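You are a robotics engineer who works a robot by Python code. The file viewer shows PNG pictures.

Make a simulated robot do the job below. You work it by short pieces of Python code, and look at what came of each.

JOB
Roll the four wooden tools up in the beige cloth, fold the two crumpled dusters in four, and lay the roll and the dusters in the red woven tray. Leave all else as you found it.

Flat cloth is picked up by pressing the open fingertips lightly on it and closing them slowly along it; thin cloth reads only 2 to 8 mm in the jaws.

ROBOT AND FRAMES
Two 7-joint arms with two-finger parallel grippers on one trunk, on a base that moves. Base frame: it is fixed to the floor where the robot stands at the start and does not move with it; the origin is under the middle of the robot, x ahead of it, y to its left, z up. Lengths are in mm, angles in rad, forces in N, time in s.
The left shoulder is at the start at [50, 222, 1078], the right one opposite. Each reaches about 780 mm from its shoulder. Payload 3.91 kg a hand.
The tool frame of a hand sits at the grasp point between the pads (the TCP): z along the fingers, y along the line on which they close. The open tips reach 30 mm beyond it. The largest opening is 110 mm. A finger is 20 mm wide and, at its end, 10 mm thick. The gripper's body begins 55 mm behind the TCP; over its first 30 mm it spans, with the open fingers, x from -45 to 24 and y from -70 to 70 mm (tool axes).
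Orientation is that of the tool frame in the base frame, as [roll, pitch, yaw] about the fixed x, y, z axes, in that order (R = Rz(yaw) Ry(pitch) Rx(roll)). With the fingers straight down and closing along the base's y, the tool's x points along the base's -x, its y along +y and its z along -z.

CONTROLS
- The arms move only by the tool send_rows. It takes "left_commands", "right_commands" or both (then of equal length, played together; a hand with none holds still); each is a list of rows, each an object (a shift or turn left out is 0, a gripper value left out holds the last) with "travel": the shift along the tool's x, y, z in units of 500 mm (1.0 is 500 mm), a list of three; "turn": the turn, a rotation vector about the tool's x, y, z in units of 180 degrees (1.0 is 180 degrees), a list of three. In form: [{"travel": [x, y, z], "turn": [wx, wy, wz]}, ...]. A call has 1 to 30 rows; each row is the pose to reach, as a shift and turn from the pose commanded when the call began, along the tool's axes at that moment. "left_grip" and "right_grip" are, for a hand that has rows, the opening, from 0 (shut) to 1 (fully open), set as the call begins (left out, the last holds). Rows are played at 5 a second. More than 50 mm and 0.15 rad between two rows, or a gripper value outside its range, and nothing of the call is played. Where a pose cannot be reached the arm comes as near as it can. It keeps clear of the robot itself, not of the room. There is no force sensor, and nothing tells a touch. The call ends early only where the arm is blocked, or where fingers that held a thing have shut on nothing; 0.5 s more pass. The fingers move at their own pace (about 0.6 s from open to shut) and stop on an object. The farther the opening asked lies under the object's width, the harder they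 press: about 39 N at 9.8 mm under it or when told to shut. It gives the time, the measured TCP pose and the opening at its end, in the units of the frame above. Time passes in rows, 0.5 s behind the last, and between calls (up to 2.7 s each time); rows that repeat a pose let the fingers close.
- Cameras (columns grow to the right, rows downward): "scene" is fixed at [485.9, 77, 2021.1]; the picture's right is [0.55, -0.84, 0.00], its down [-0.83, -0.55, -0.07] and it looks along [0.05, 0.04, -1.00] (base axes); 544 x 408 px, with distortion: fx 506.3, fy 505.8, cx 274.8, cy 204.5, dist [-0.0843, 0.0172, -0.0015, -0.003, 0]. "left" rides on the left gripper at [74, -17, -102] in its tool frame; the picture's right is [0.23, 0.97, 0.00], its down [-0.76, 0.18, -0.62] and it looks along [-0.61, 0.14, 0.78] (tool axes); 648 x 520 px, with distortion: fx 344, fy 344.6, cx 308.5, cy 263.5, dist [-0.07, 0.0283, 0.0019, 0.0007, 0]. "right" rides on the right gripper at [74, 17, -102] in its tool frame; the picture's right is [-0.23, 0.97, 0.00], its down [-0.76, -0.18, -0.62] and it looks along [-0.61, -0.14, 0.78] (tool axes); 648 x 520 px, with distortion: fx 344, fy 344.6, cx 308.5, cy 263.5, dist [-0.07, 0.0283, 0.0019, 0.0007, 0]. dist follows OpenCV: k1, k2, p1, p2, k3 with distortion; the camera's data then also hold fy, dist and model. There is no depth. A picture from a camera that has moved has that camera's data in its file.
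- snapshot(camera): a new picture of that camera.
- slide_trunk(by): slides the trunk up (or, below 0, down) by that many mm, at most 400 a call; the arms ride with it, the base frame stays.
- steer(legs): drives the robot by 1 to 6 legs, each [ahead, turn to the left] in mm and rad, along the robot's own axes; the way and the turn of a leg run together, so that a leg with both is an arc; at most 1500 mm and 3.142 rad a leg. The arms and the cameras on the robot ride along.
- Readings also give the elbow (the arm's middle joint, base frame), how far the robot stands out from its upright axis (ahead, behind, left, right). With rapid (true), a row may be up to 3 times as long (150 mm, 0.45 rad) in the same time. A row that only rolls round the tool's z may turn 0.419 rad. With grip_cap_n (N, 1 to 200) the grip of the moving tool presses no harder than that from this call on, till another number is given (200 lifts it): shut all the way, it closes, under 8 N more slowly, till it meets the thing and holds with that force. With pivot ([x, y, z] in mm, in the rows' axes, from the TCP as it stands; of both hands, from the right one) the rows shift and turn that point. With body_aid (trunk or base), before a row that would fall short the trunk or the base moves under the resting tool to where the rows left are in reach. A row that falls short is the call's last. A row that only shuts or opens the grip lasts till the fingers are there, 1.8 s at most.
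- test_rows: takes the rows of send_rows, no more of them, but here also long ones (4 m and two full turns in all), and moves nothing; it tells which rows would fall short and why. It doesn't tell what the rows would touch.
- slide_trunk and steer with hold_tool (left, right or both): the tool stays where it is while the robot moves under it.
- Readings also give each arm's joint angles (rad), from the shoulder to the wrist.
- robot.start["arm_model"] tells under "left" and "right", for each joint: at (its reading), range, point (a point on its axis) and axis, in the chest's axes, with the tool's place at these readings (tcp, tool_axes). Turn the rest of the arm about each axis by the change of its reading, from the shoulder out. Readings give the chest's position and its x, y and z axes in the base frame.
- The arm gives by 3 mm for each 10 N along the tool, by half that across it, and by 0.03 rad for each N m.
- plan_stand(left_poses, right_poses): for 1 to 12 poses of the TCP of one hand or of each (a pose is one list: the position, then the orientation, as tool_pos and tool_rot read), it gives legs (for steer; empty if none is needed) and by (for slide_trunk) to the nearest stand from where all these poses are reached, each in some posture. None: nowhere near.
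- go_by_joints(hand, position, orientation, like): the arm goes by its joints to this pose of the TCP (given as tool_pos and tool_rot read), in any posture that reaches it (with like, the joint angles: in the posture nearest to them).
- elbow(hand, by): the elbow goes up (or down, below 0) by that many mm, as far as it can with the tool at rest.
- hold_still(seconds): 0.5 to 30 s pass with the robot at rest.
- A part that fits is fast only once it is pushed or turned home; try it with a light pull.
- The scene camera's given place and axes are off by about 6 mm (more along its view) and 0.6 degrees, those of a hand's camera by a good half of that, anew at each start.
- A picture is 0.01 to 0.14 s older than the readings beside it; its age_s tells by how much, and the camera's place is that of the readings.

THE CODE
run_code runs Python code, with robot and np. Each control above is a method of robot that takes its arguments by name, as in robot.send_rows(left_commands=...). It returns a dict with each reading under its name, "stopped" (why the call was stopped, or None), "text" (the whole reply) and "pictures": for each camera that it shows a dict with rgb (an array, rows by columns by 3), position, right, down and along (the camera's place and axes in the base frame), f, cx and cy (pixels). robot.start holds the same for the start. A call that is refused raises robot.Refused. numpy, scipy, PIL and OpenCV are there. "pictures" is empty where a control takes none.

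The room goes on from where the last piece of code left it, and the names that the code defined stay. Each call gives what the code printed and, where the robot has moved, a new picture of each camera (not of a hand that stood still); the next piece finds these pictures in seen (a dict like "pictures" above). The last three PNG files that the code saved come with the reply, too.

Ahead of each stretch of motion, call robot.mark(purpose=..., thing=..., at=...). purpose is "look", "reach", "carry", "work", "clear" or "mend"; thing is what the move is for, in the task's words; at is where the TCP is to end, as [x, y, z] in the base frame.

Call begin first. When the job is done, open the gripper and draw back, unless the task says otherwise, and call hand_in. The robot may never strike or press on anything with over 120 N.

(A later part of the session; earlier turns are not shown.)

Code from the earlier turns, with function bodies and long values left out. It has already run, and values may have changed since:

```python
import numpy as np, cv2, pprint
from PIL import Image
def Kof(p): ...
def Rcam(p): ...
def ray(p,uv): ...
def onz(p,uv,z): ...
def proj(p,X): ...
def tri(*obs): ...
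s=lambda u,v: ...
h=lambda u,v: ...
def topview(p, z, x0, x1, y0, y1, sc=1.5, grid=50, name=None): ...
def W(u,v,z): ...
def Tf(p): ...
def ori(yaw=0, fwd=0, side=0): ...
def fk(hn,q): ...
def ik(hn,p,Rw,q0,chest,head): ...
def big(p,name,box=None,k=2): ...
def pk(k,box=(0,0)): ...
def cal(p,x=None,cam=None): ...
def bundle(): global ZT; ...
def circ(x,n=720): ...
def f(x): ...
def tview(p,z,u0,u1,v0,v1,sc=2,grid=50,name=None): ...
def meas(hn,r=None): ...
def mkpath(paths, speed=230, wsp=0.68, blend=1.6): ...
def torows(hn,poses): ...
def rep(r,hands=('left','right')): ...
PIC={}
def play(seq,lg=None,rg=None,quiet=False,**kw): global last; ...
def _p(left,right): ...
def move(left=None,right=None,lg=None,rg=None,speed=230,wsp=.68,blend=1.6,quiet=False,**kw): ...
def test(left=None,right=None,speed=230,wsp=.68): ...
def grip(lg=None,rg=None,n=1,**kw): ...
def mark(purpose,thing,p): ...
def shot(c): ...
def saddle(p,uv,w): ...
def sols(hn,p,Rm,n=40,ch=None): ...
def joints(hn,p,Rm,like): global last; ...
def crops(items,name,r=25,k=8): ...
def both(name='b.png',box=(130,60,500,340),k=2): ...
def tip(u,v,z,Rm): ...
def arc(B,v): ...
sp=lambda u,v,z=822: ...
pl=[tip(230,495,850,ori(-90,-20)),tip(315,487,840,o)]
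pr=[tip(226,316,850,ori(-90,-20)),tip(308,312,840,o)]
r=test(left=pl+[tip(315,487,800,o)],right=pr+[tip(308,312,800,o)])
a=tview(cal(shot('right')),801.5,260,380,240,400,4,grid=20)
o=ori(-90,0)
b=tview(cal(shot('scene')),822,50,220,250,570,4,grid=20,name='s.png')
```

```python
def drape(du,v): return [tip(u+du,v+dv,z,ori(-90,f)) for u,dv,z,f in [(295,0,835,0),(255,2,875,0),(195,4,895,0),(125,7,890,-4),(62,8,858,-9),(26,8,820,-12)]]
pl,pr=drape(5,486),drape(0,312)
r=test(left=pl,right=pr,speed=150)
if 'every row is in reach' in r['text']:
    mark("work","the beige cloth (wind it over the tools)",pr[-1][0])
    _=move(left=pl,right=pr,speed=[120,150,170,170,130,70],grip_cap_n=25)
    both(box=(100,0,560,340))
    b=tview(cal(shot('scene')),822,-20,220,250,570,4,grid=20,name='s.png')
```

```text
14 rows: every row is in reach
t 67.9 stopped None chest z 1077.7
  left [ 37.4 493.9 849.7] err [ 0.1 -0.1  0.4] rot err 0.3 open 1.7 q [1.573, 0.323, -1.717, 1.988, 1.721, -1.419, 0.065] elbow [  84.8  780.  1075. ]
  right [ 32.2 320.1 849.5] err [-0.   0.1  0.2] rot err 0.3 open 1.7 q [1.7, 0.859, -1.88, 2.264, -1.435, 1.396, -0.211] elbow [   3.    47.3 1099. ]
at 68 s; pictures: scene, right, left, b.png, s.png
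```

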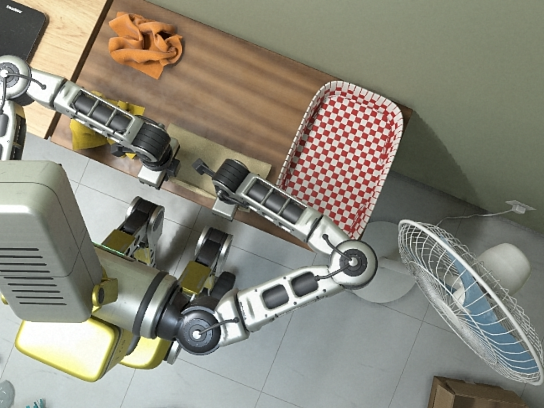

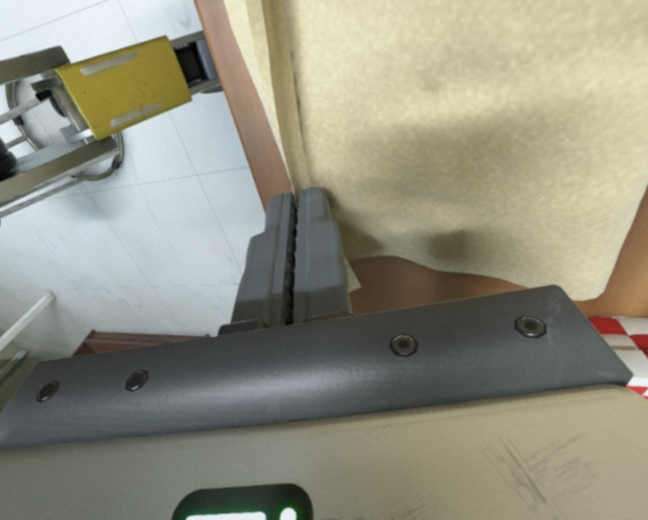

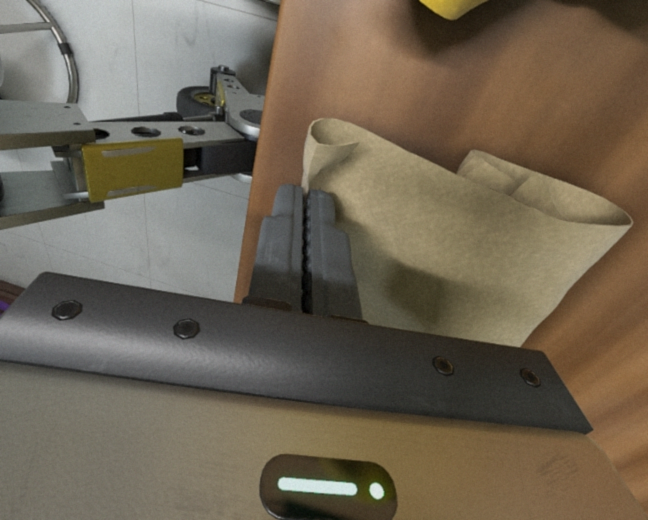

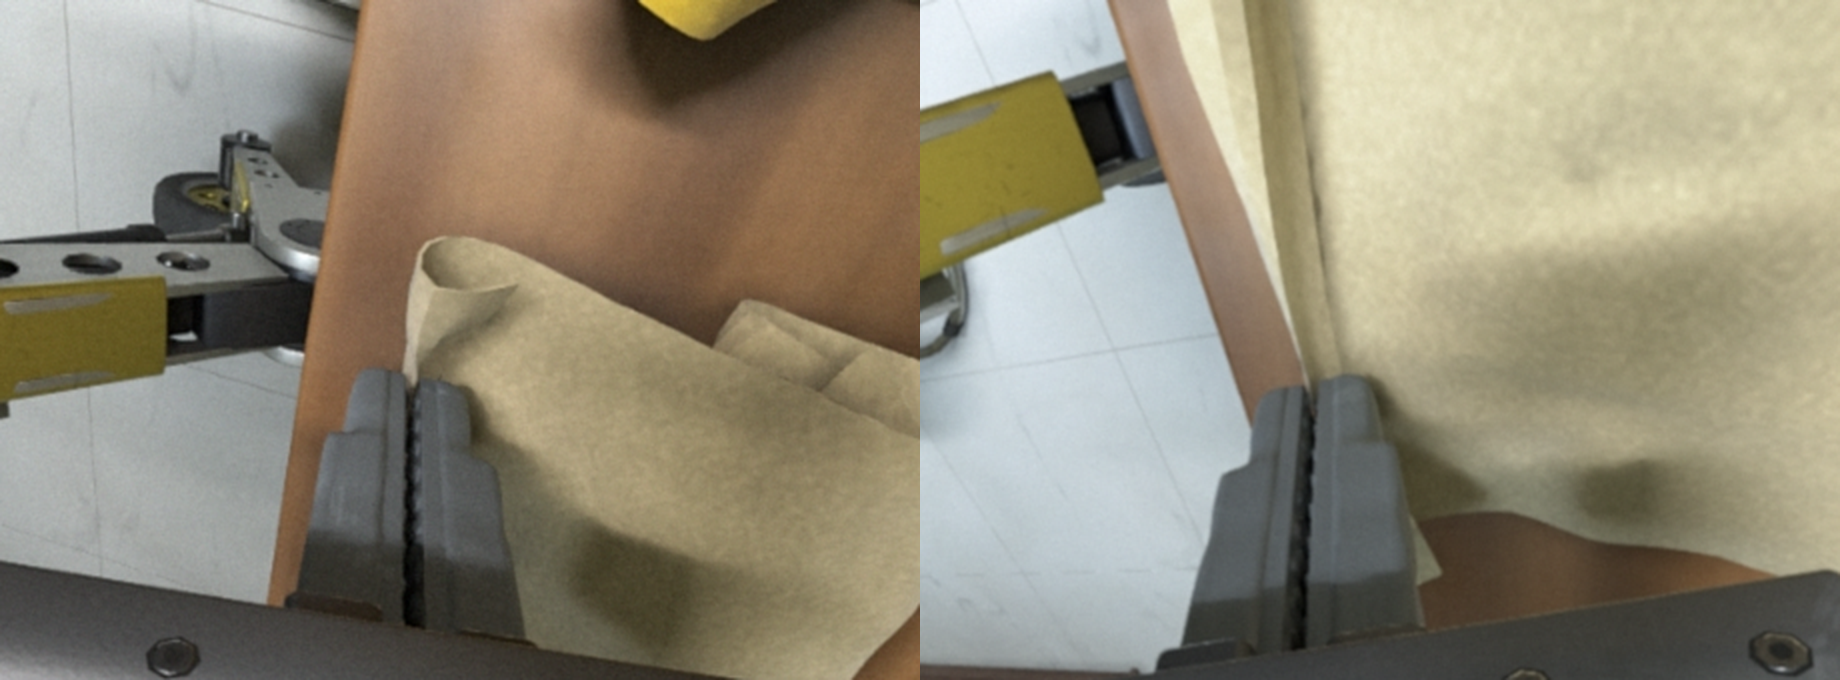

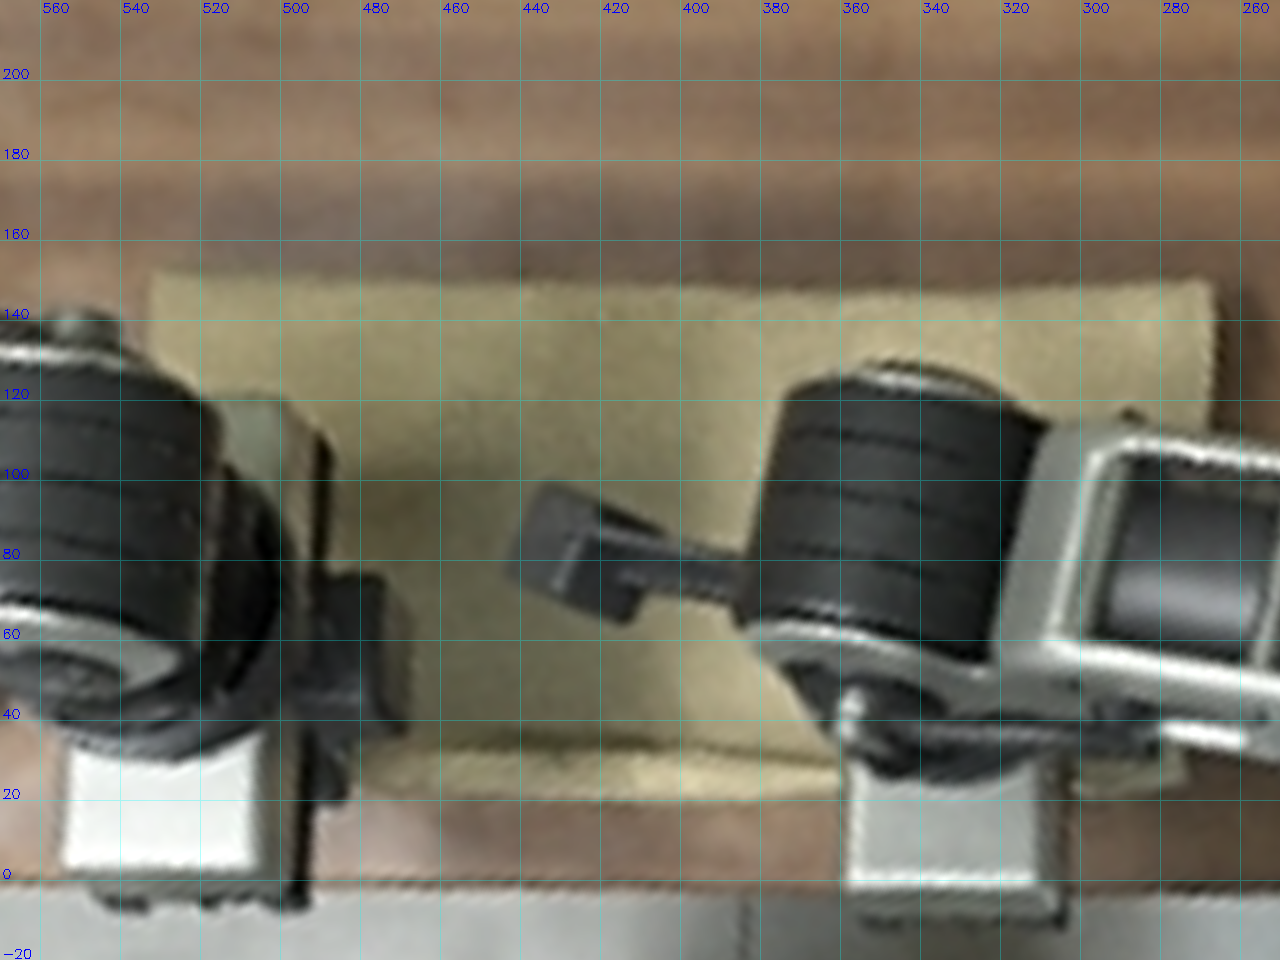

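```python
o=ori(-90,-12)
mark("work","the beige cloth (wind it over the tools)",tip(19,320,807,o)[0])
_=move(left=[tip(24,494,807,o)],right=[tip(19,320,807,o)],speed=50,quiet=True)
mark("clear","the beige cloth's end",tip(8,320,850,o)[0])
_=move(left=[tip(22,494,808,o),tip(12,494,830,o),tip(20,510,870,o)],right=[tip(17,320,808,o),tip(8,320,830,o),tip(20,325,870,o)],lg=20,rg=20,speed=[6,90,200],quiet=True)
mark("reach","the rolled-up tools",W(120,402,900))
_=move(left=[(W(60,600,945),ori(-70)),(W(70,680,950),ori(-45))],right=[(W(80,365,915),ori(-90,-4)),(W(120,402,900),ori(-90))],lg=30,rg=84)
b=tview(cal(shot('scene')),822,-20,220,250,570,4,grid=20,name='s.png')
big(shot('right'),'r.png',(0,0,648,380),2)
```

```text
t 73.3 stopped None chest z 1078.0
  left [ 70.7 680.6 950. ] err [0.7 0.6 0. ] rot err 0.3 open 29.8 q [1.826, 1.025, -1.606, 2.276, 1.789, -1.62, 0.466] elbow [ -37.6  948.2 1120. ]
  right [120.2 402.3 900. ] err [0.2 0.3 0. ] rot err 0.1 open 84.2 q [1.784, 0.538, -1.768, 1.981, -1.436, 1.422, -0.157] elbow [  55.4  123.8 1130. ]
at 73 s; pictures: scene, right, left, s.png, r.png
```

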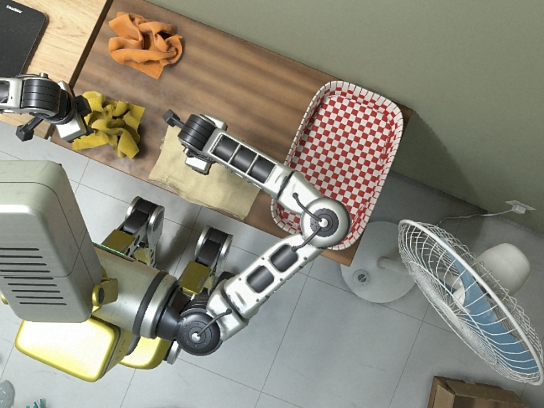

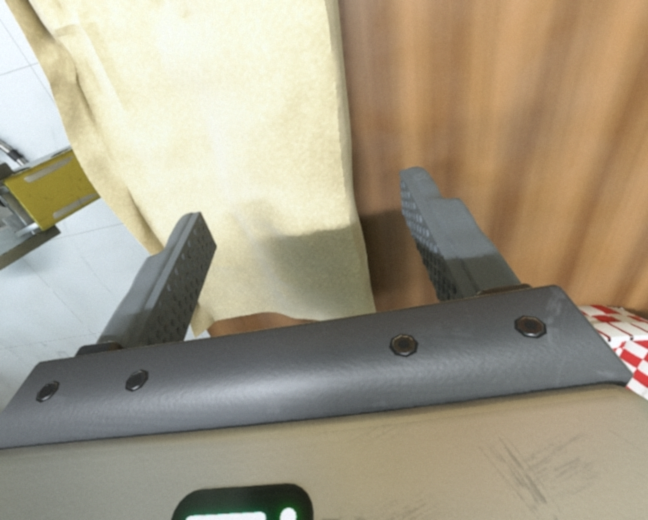

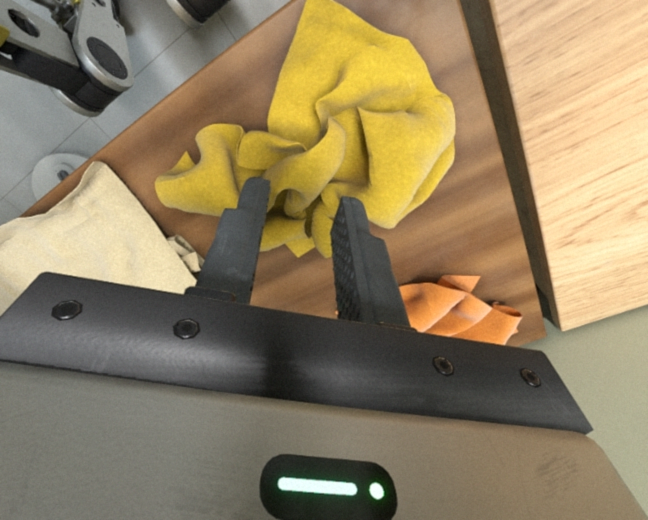

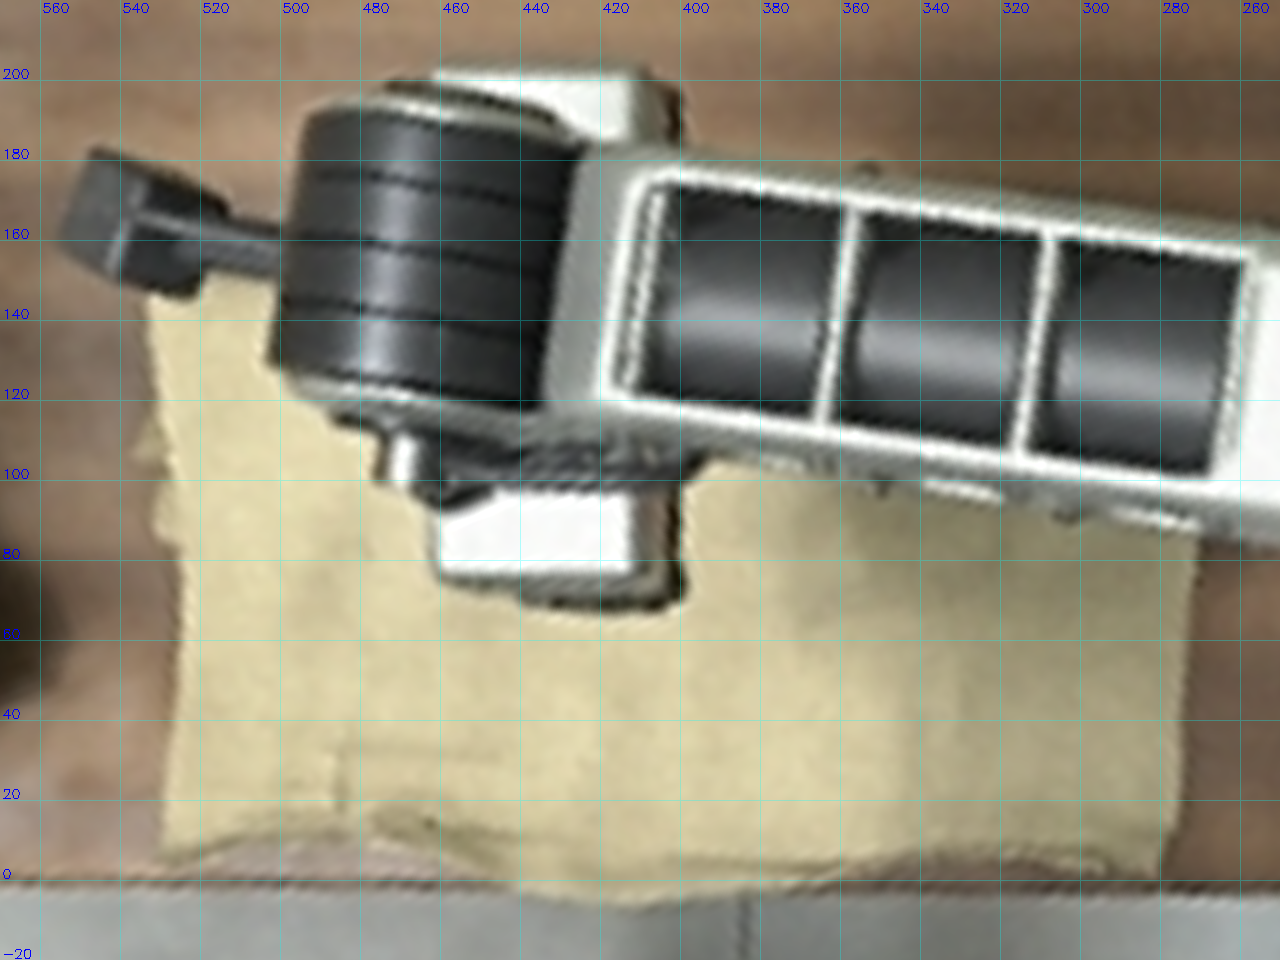

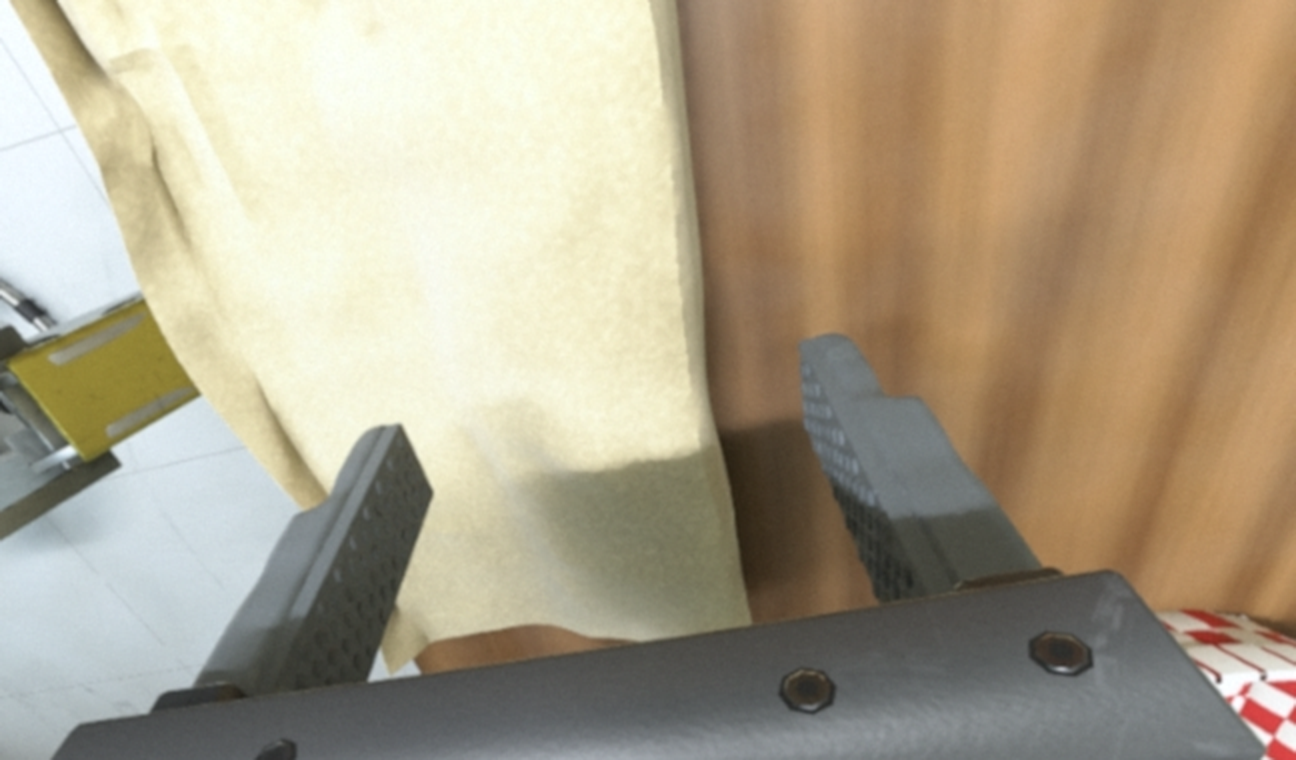

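```python
L9=shot('left')
mark("reach","the rolled-up tools",W(115,402,833))
_=move(right=[(W(115,402,865),ori(-91)),(W(115,402,833),ori(-91))],speed=[150,70])
_=grip(rg=0,grip_cap_n=16)
b=tview(cal(shot('scene')),822,-20,220,250,570,4,grid=20,name='s.png')
big(shot('right'),'r.png',(0,0,648,380),2)
```

```text
t 74.7 stopped None chest z 1078.0
  right [114.9 401.3 832.6] err [-0.1 -0.7 -0.4] rot err 0.2 open 84.2 q [1.676, 0.52, -1.878, 1.986, -1.592, 1.302, -0.101] elbow [  62.4  128.5 1100. ]
t 77.7 stopped None chest z 1078.0
  right [115.2 402.3 833.4] err [0.2 0.3 0.4] rot err 0.3 open 34.6 q [1.676, 0.517, -1.874, 1.983, -1.587, 1.306, -0.105] elbow [  62.6  129.5 1100. ]
at 78 s; pictures: scene, right, s.png, r.png
```

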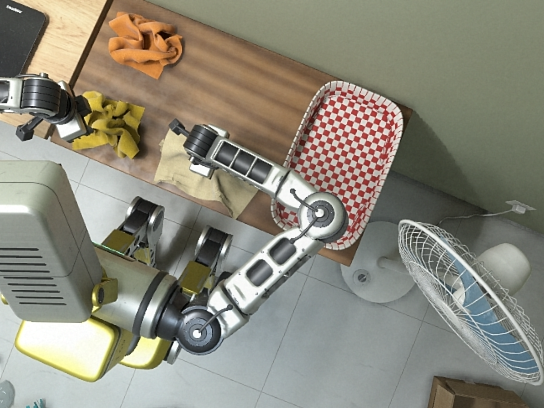

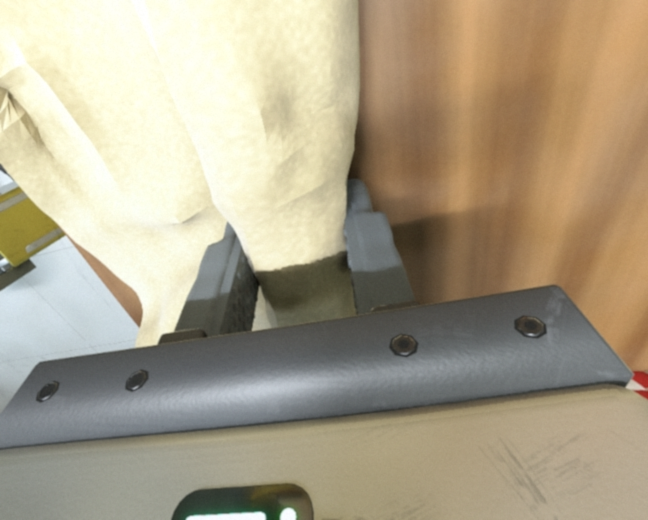

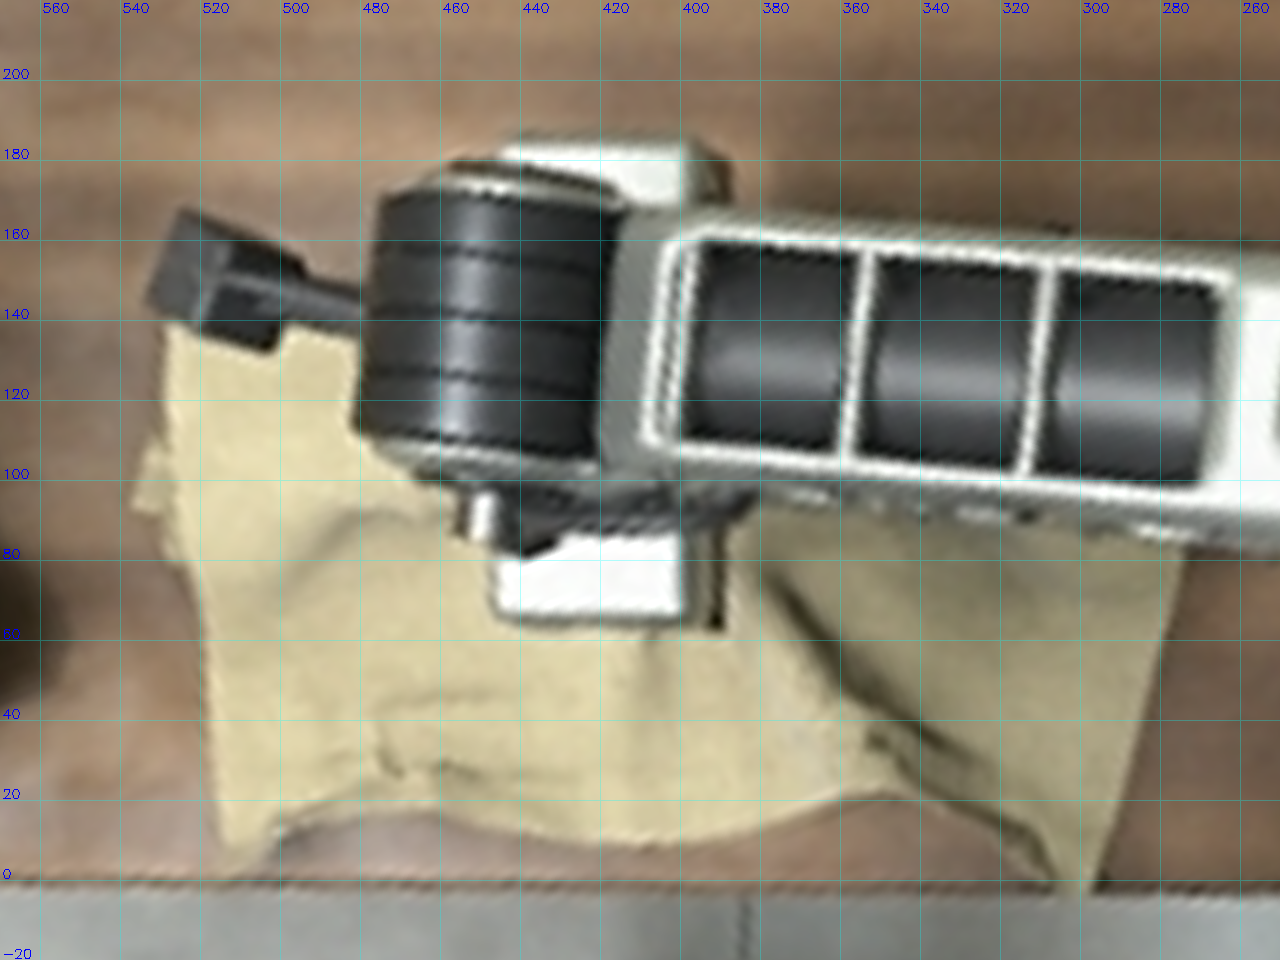

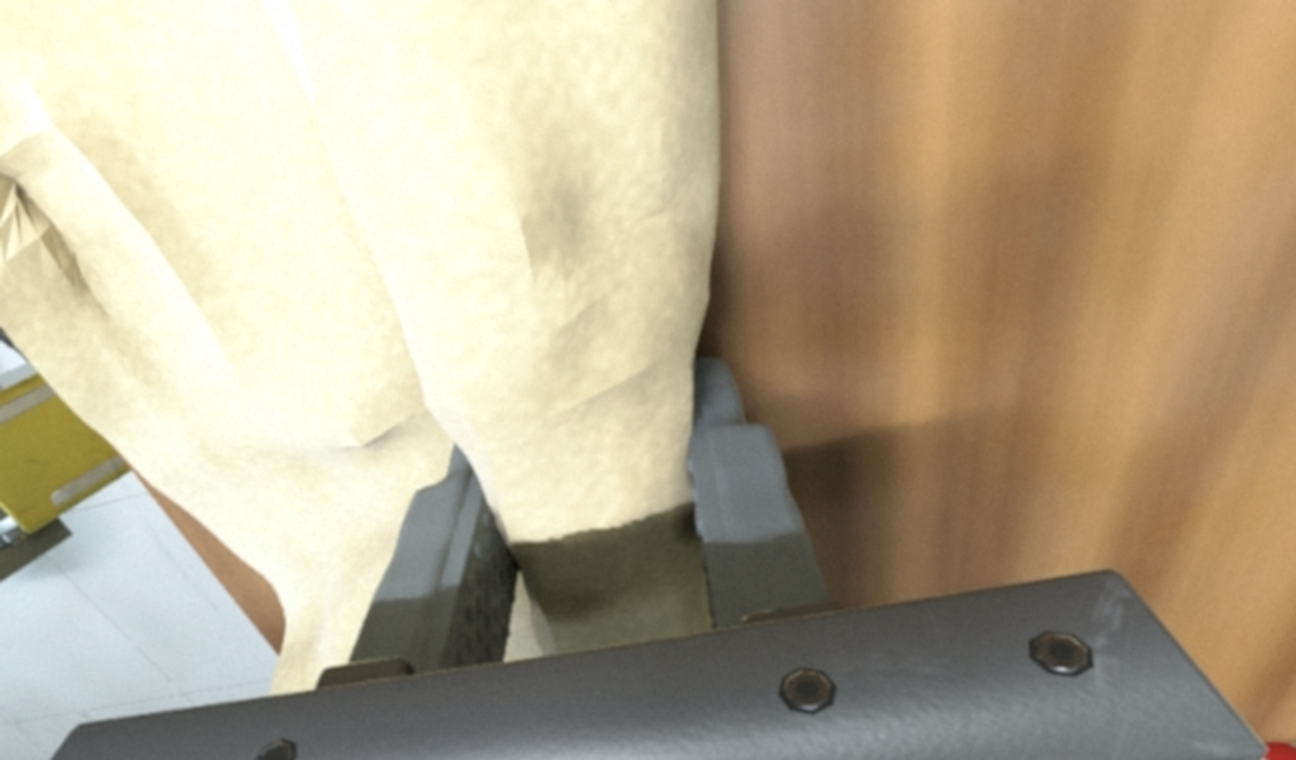

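```python
pr=[tip(118,402,850,ori(-91)),tip(170,402,915,ori(-91,4)),tip(355,402,922,ori(-91,22))]
mark("work","the beige cloth (wind its end under the bundle)",pr[-1][0])
_=move(right=pr,speed=[110,170,200],grip_cap_n=22)
b=tview(cal(shot('scene')),860,200,420,230,580,4,grid=20,name='s.png')
shot('left');big(PIC['left'],'l.png',(0,100,330,380),3)
```

```text
t 80.9 stopped None chest z 1078.2
  right [343.5 401.3 949.5] err [-0.3 -0.7 -0.3] rot err 0.2 open 32.8 q [1.784, 0.309, -1.763, 1.239, -1.648, 1.292, -0.595] elbow [  78.8  187.5 1136. ]
at 81 s; pictures: scene, right, s.png, l.png
```

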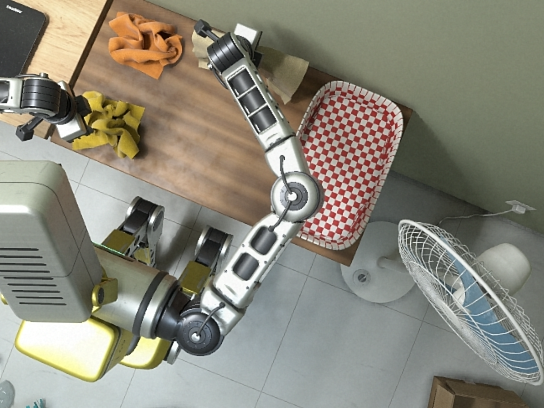

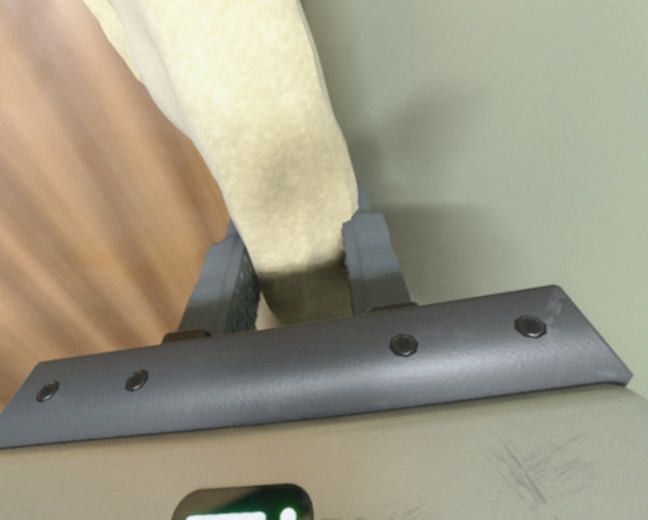

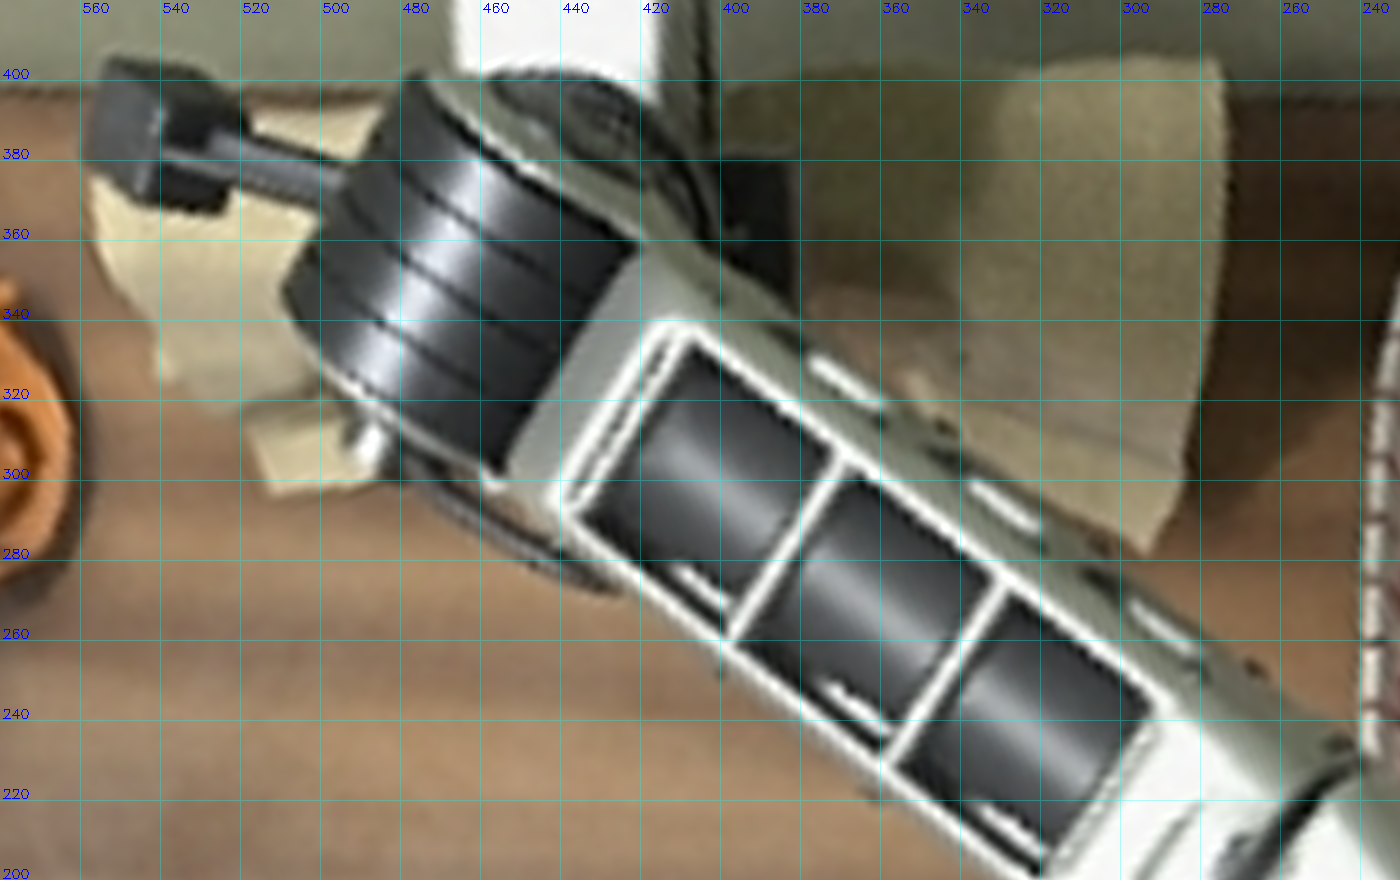

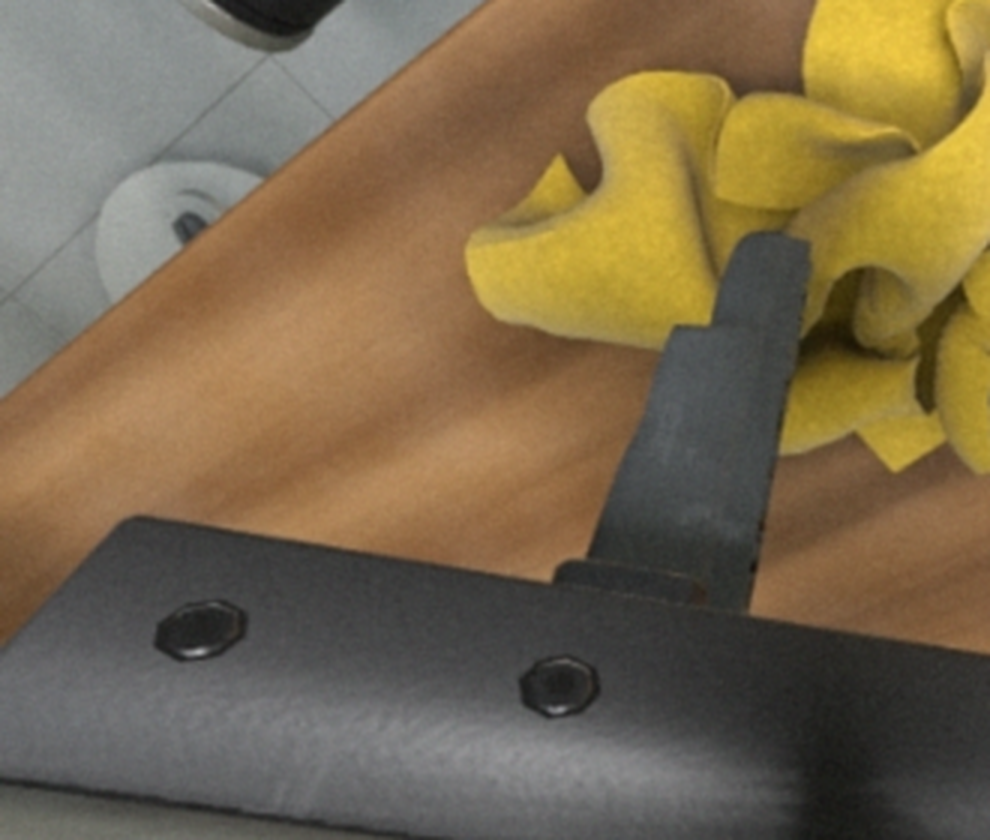

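```python
pr=[tip(u,402,z,ori(-91,f)) for u,z,f in [(370,918,45),(345,882,45),(300,852,42),(262,828,28),(242,808,6),(240,804,0)]]
r=test(right=pr)
if 'every row is in reach' in r['text']:
    mark("work","the beige cloth (wind its end under the bundle)",pr[-1][0])
    _=move(right=pr,speed=[120,120,120,120,100,60])
    b=tview(cal(shot('scene')),815,150,400,230,580,4,grid=20,name='s.png')
    big(shot('right'),'r.png',(0,0,648,380),2)
```

```text
13 rows: every row is in reach
t 87.3 stopped None chest z 1078.3
  right [239.3 401.9 834. ] err [-0.7 -0.1  0. ] rot err 0.1 open 32.0 q [1.635, 0.367, -1.848, 1.426, -1.473, 1.33, -0.515] elbow [  79.7  171.  1091. ]
at 87 s; pictures: scene, right, s.png, r.png
```

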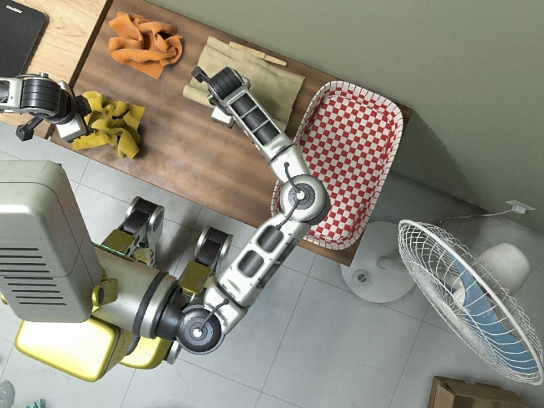

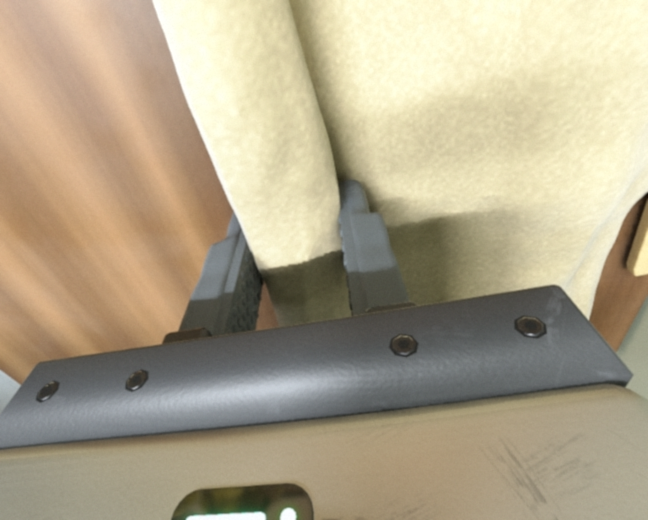

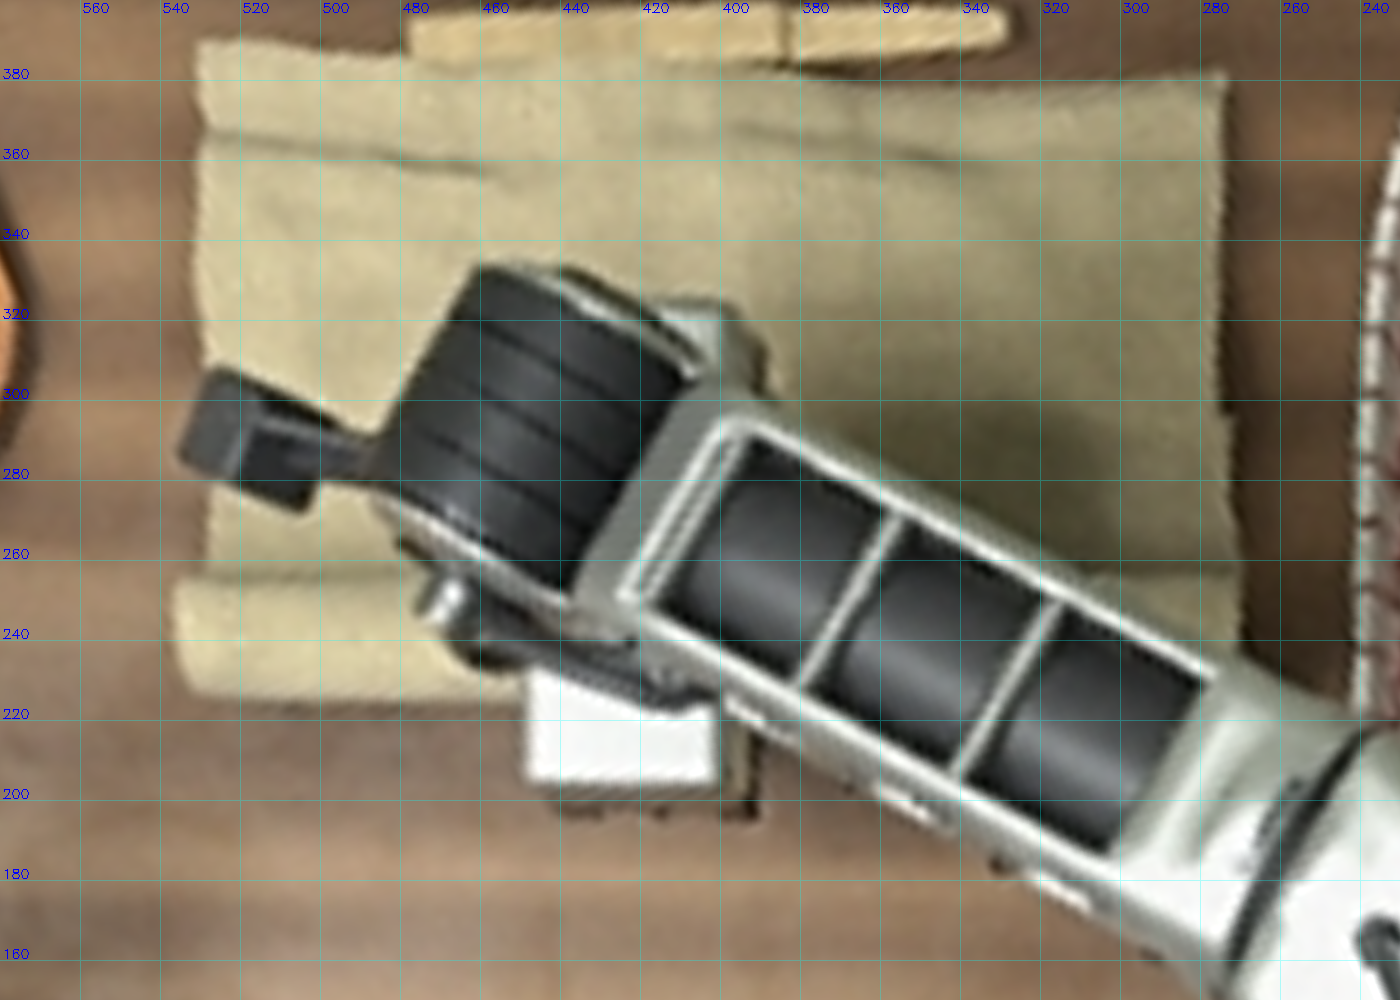

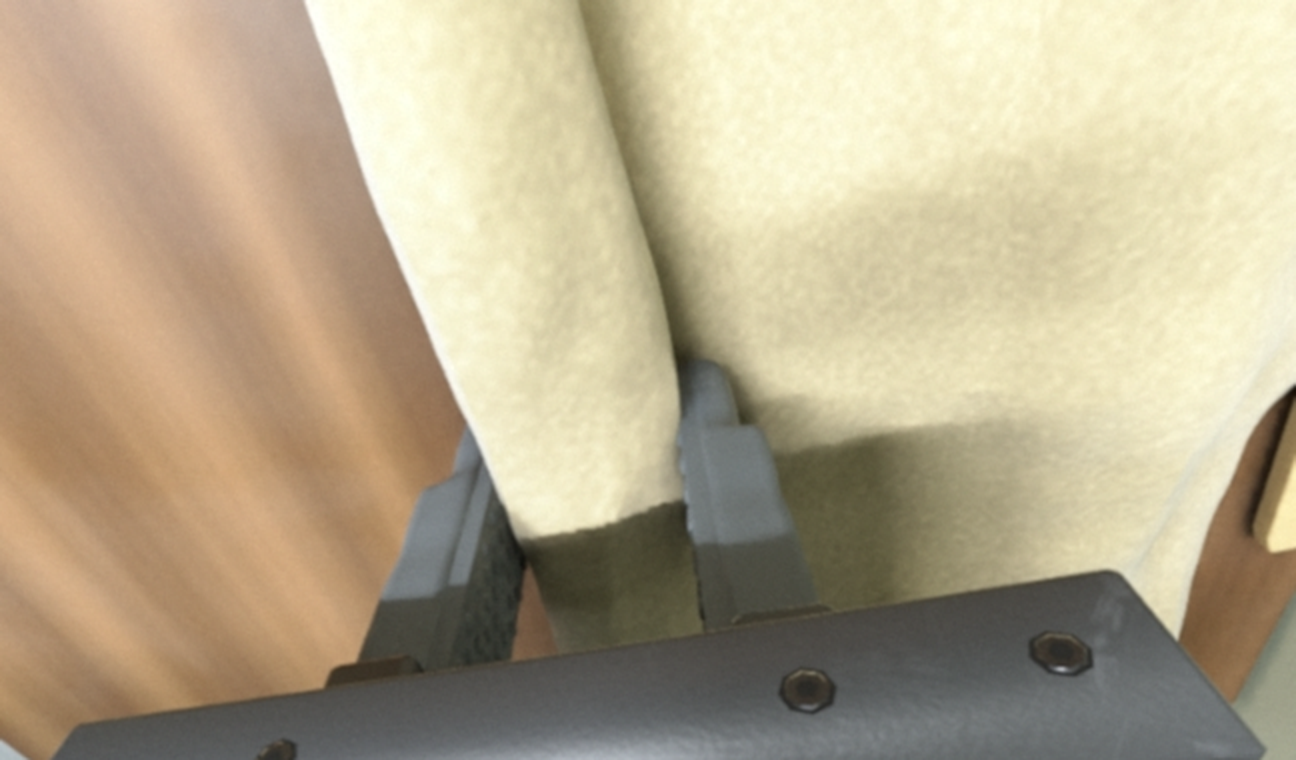

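```python
Sx=shot('scene');big(Sx,'s.png',(170,25,320,150),10)
im=np.array(Image.fromarray(PIC['right']['rgb']).crop((130,0,648,360)).resize((1554,1080),Image.LANCZOS)).astype(float)
Image.fromarray(np.clip((im-110)*1.7,0,255).astype('u1')).save('r.png')
```

```text
at 87 s; pictures: s.png, r.png
```

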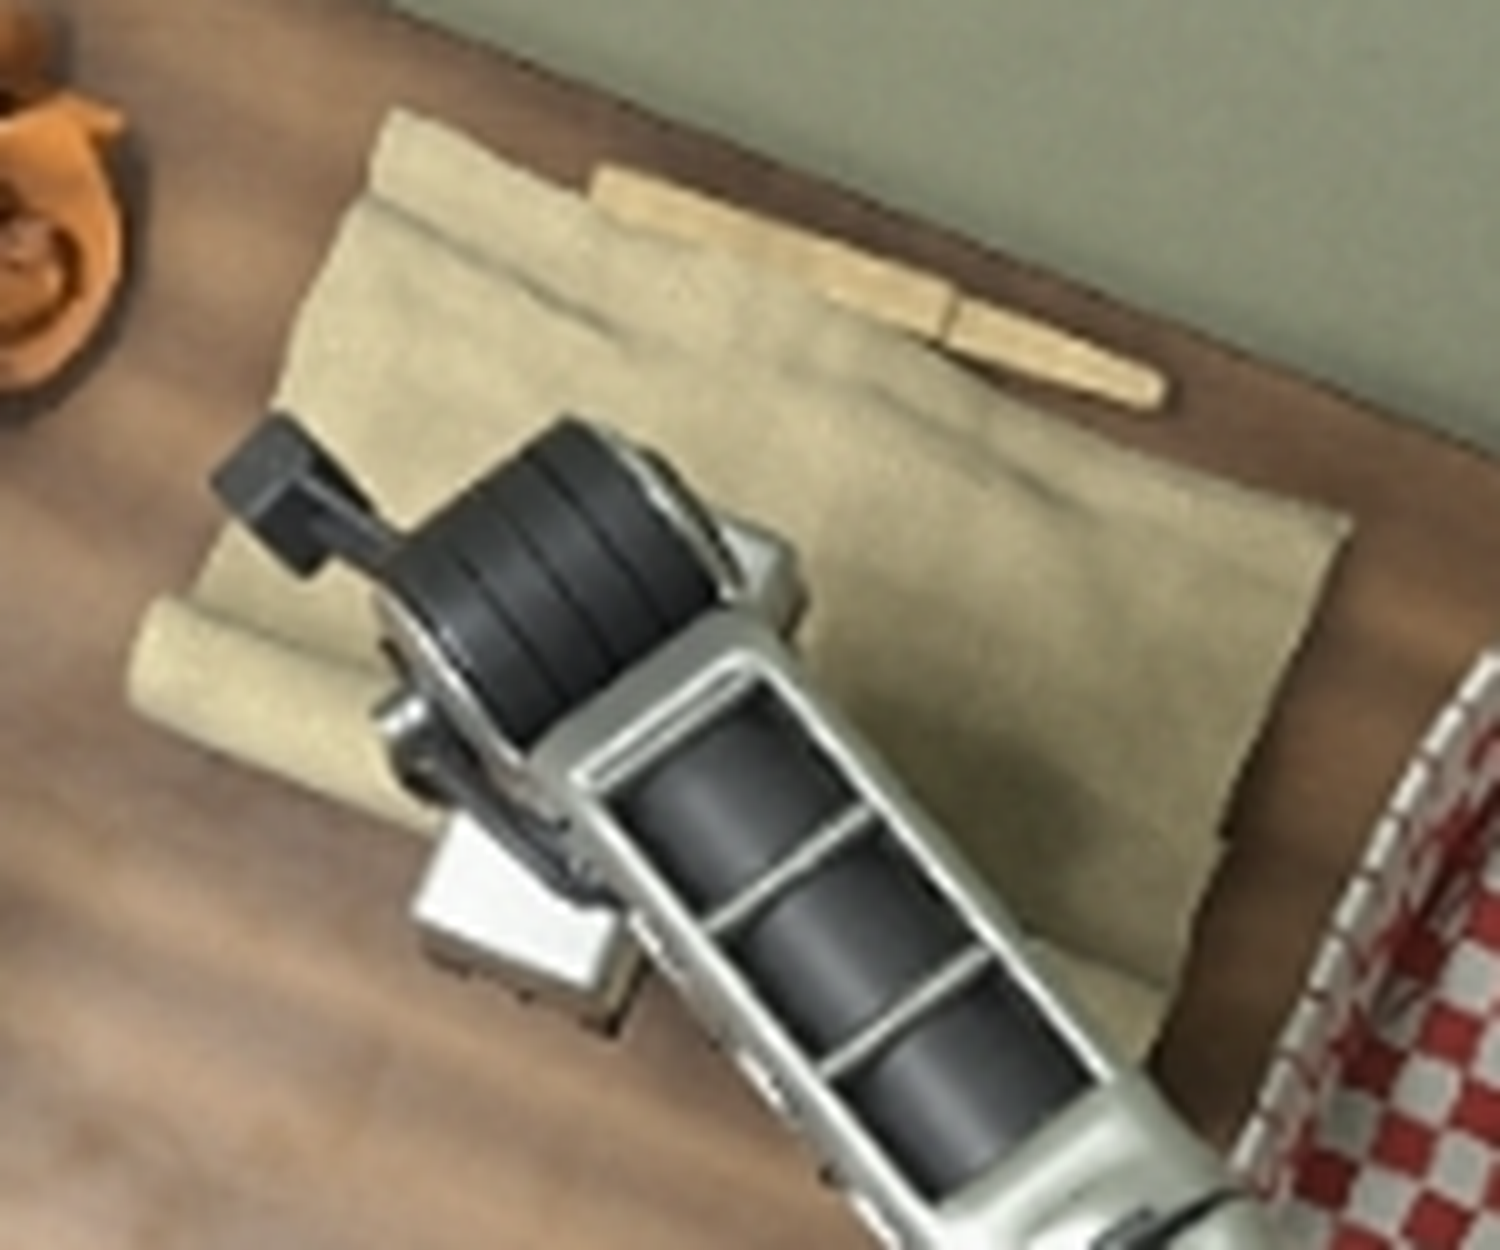

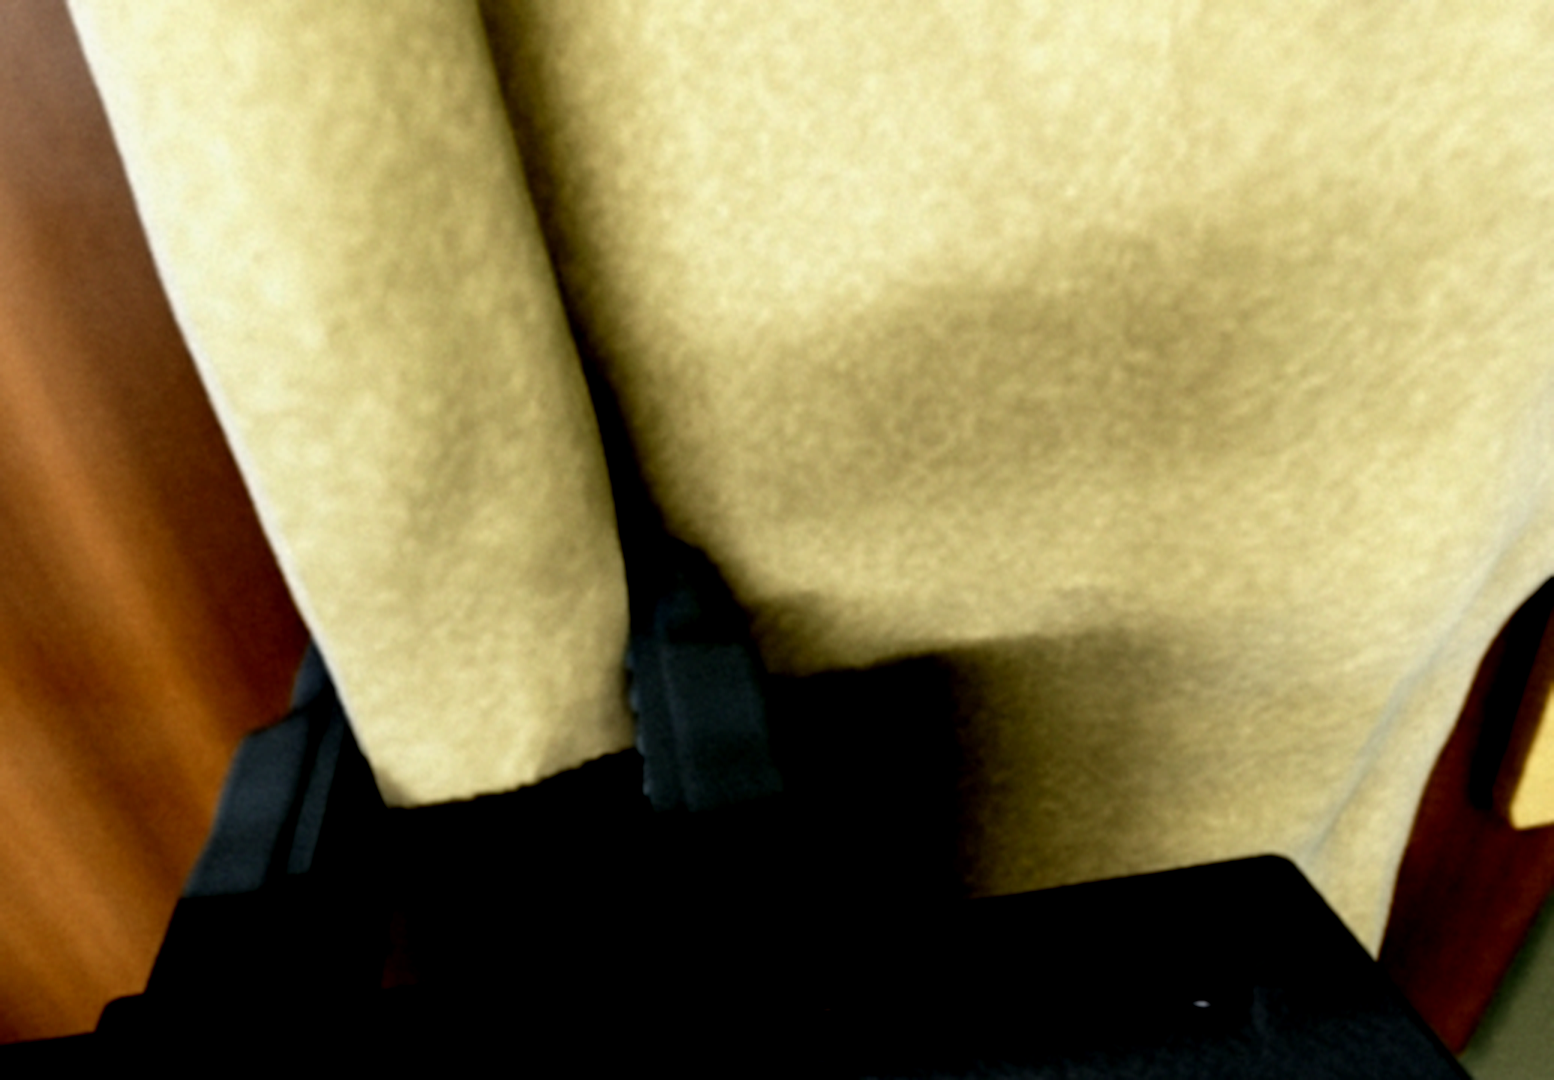

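```python
o=ori(0,20)
pl=[(W(170,610,945),ori(-25,8)),tip(340,510,880,o),tip(372,497,845,o)]
pr=[tip(240,402,865,ori(-91)),tip(330,330,880,ori(-15,16)),tip(365,310,845,o)]
r=test(left=pl+[tip(372,497,803,o)],right=pr+[tip(365,310,803,o)])
if 'every row is in reach' in r['text']:
    mark("mend","the beige cloth (open it again)",pr[-1][0])
    _=grip(rg=46,quiet=True)
    _=move(left=pl,right=pr,lg=34,rg=None)
    a=tview(cal(shot('right')),802,260,440,240,400,4,grid=20);b=tview(cal(shot('left')),802,260,440,410,570,4,grid=20)
    Image.fromarray(np.hstack([b,a])).save('top.png')
```

```text
18 rows: every row is in reach
t 92.3 stopped None chest z 1077.9
  left [362.1 496.4 873.1] err [ 0.3 -0.6 -0.1] rot err 0.4 open 33.7 q [1.581, 0.056, -1.703, 0.916, 1.388, -1.246, 0.909] elbow [  94.1  700.8 1078. ]
  right [354.2 309.8 872.6] err [-0.6 -0.2 -0.6] rot err 0.2 open 46.0 q [1.656, 0.504, -1.813, 1.262, -1.689, 1.148, -2.332] elbow [  64.3  133.2 1096. ]
at 92 s; pictures: scene, right, left, top.png
```

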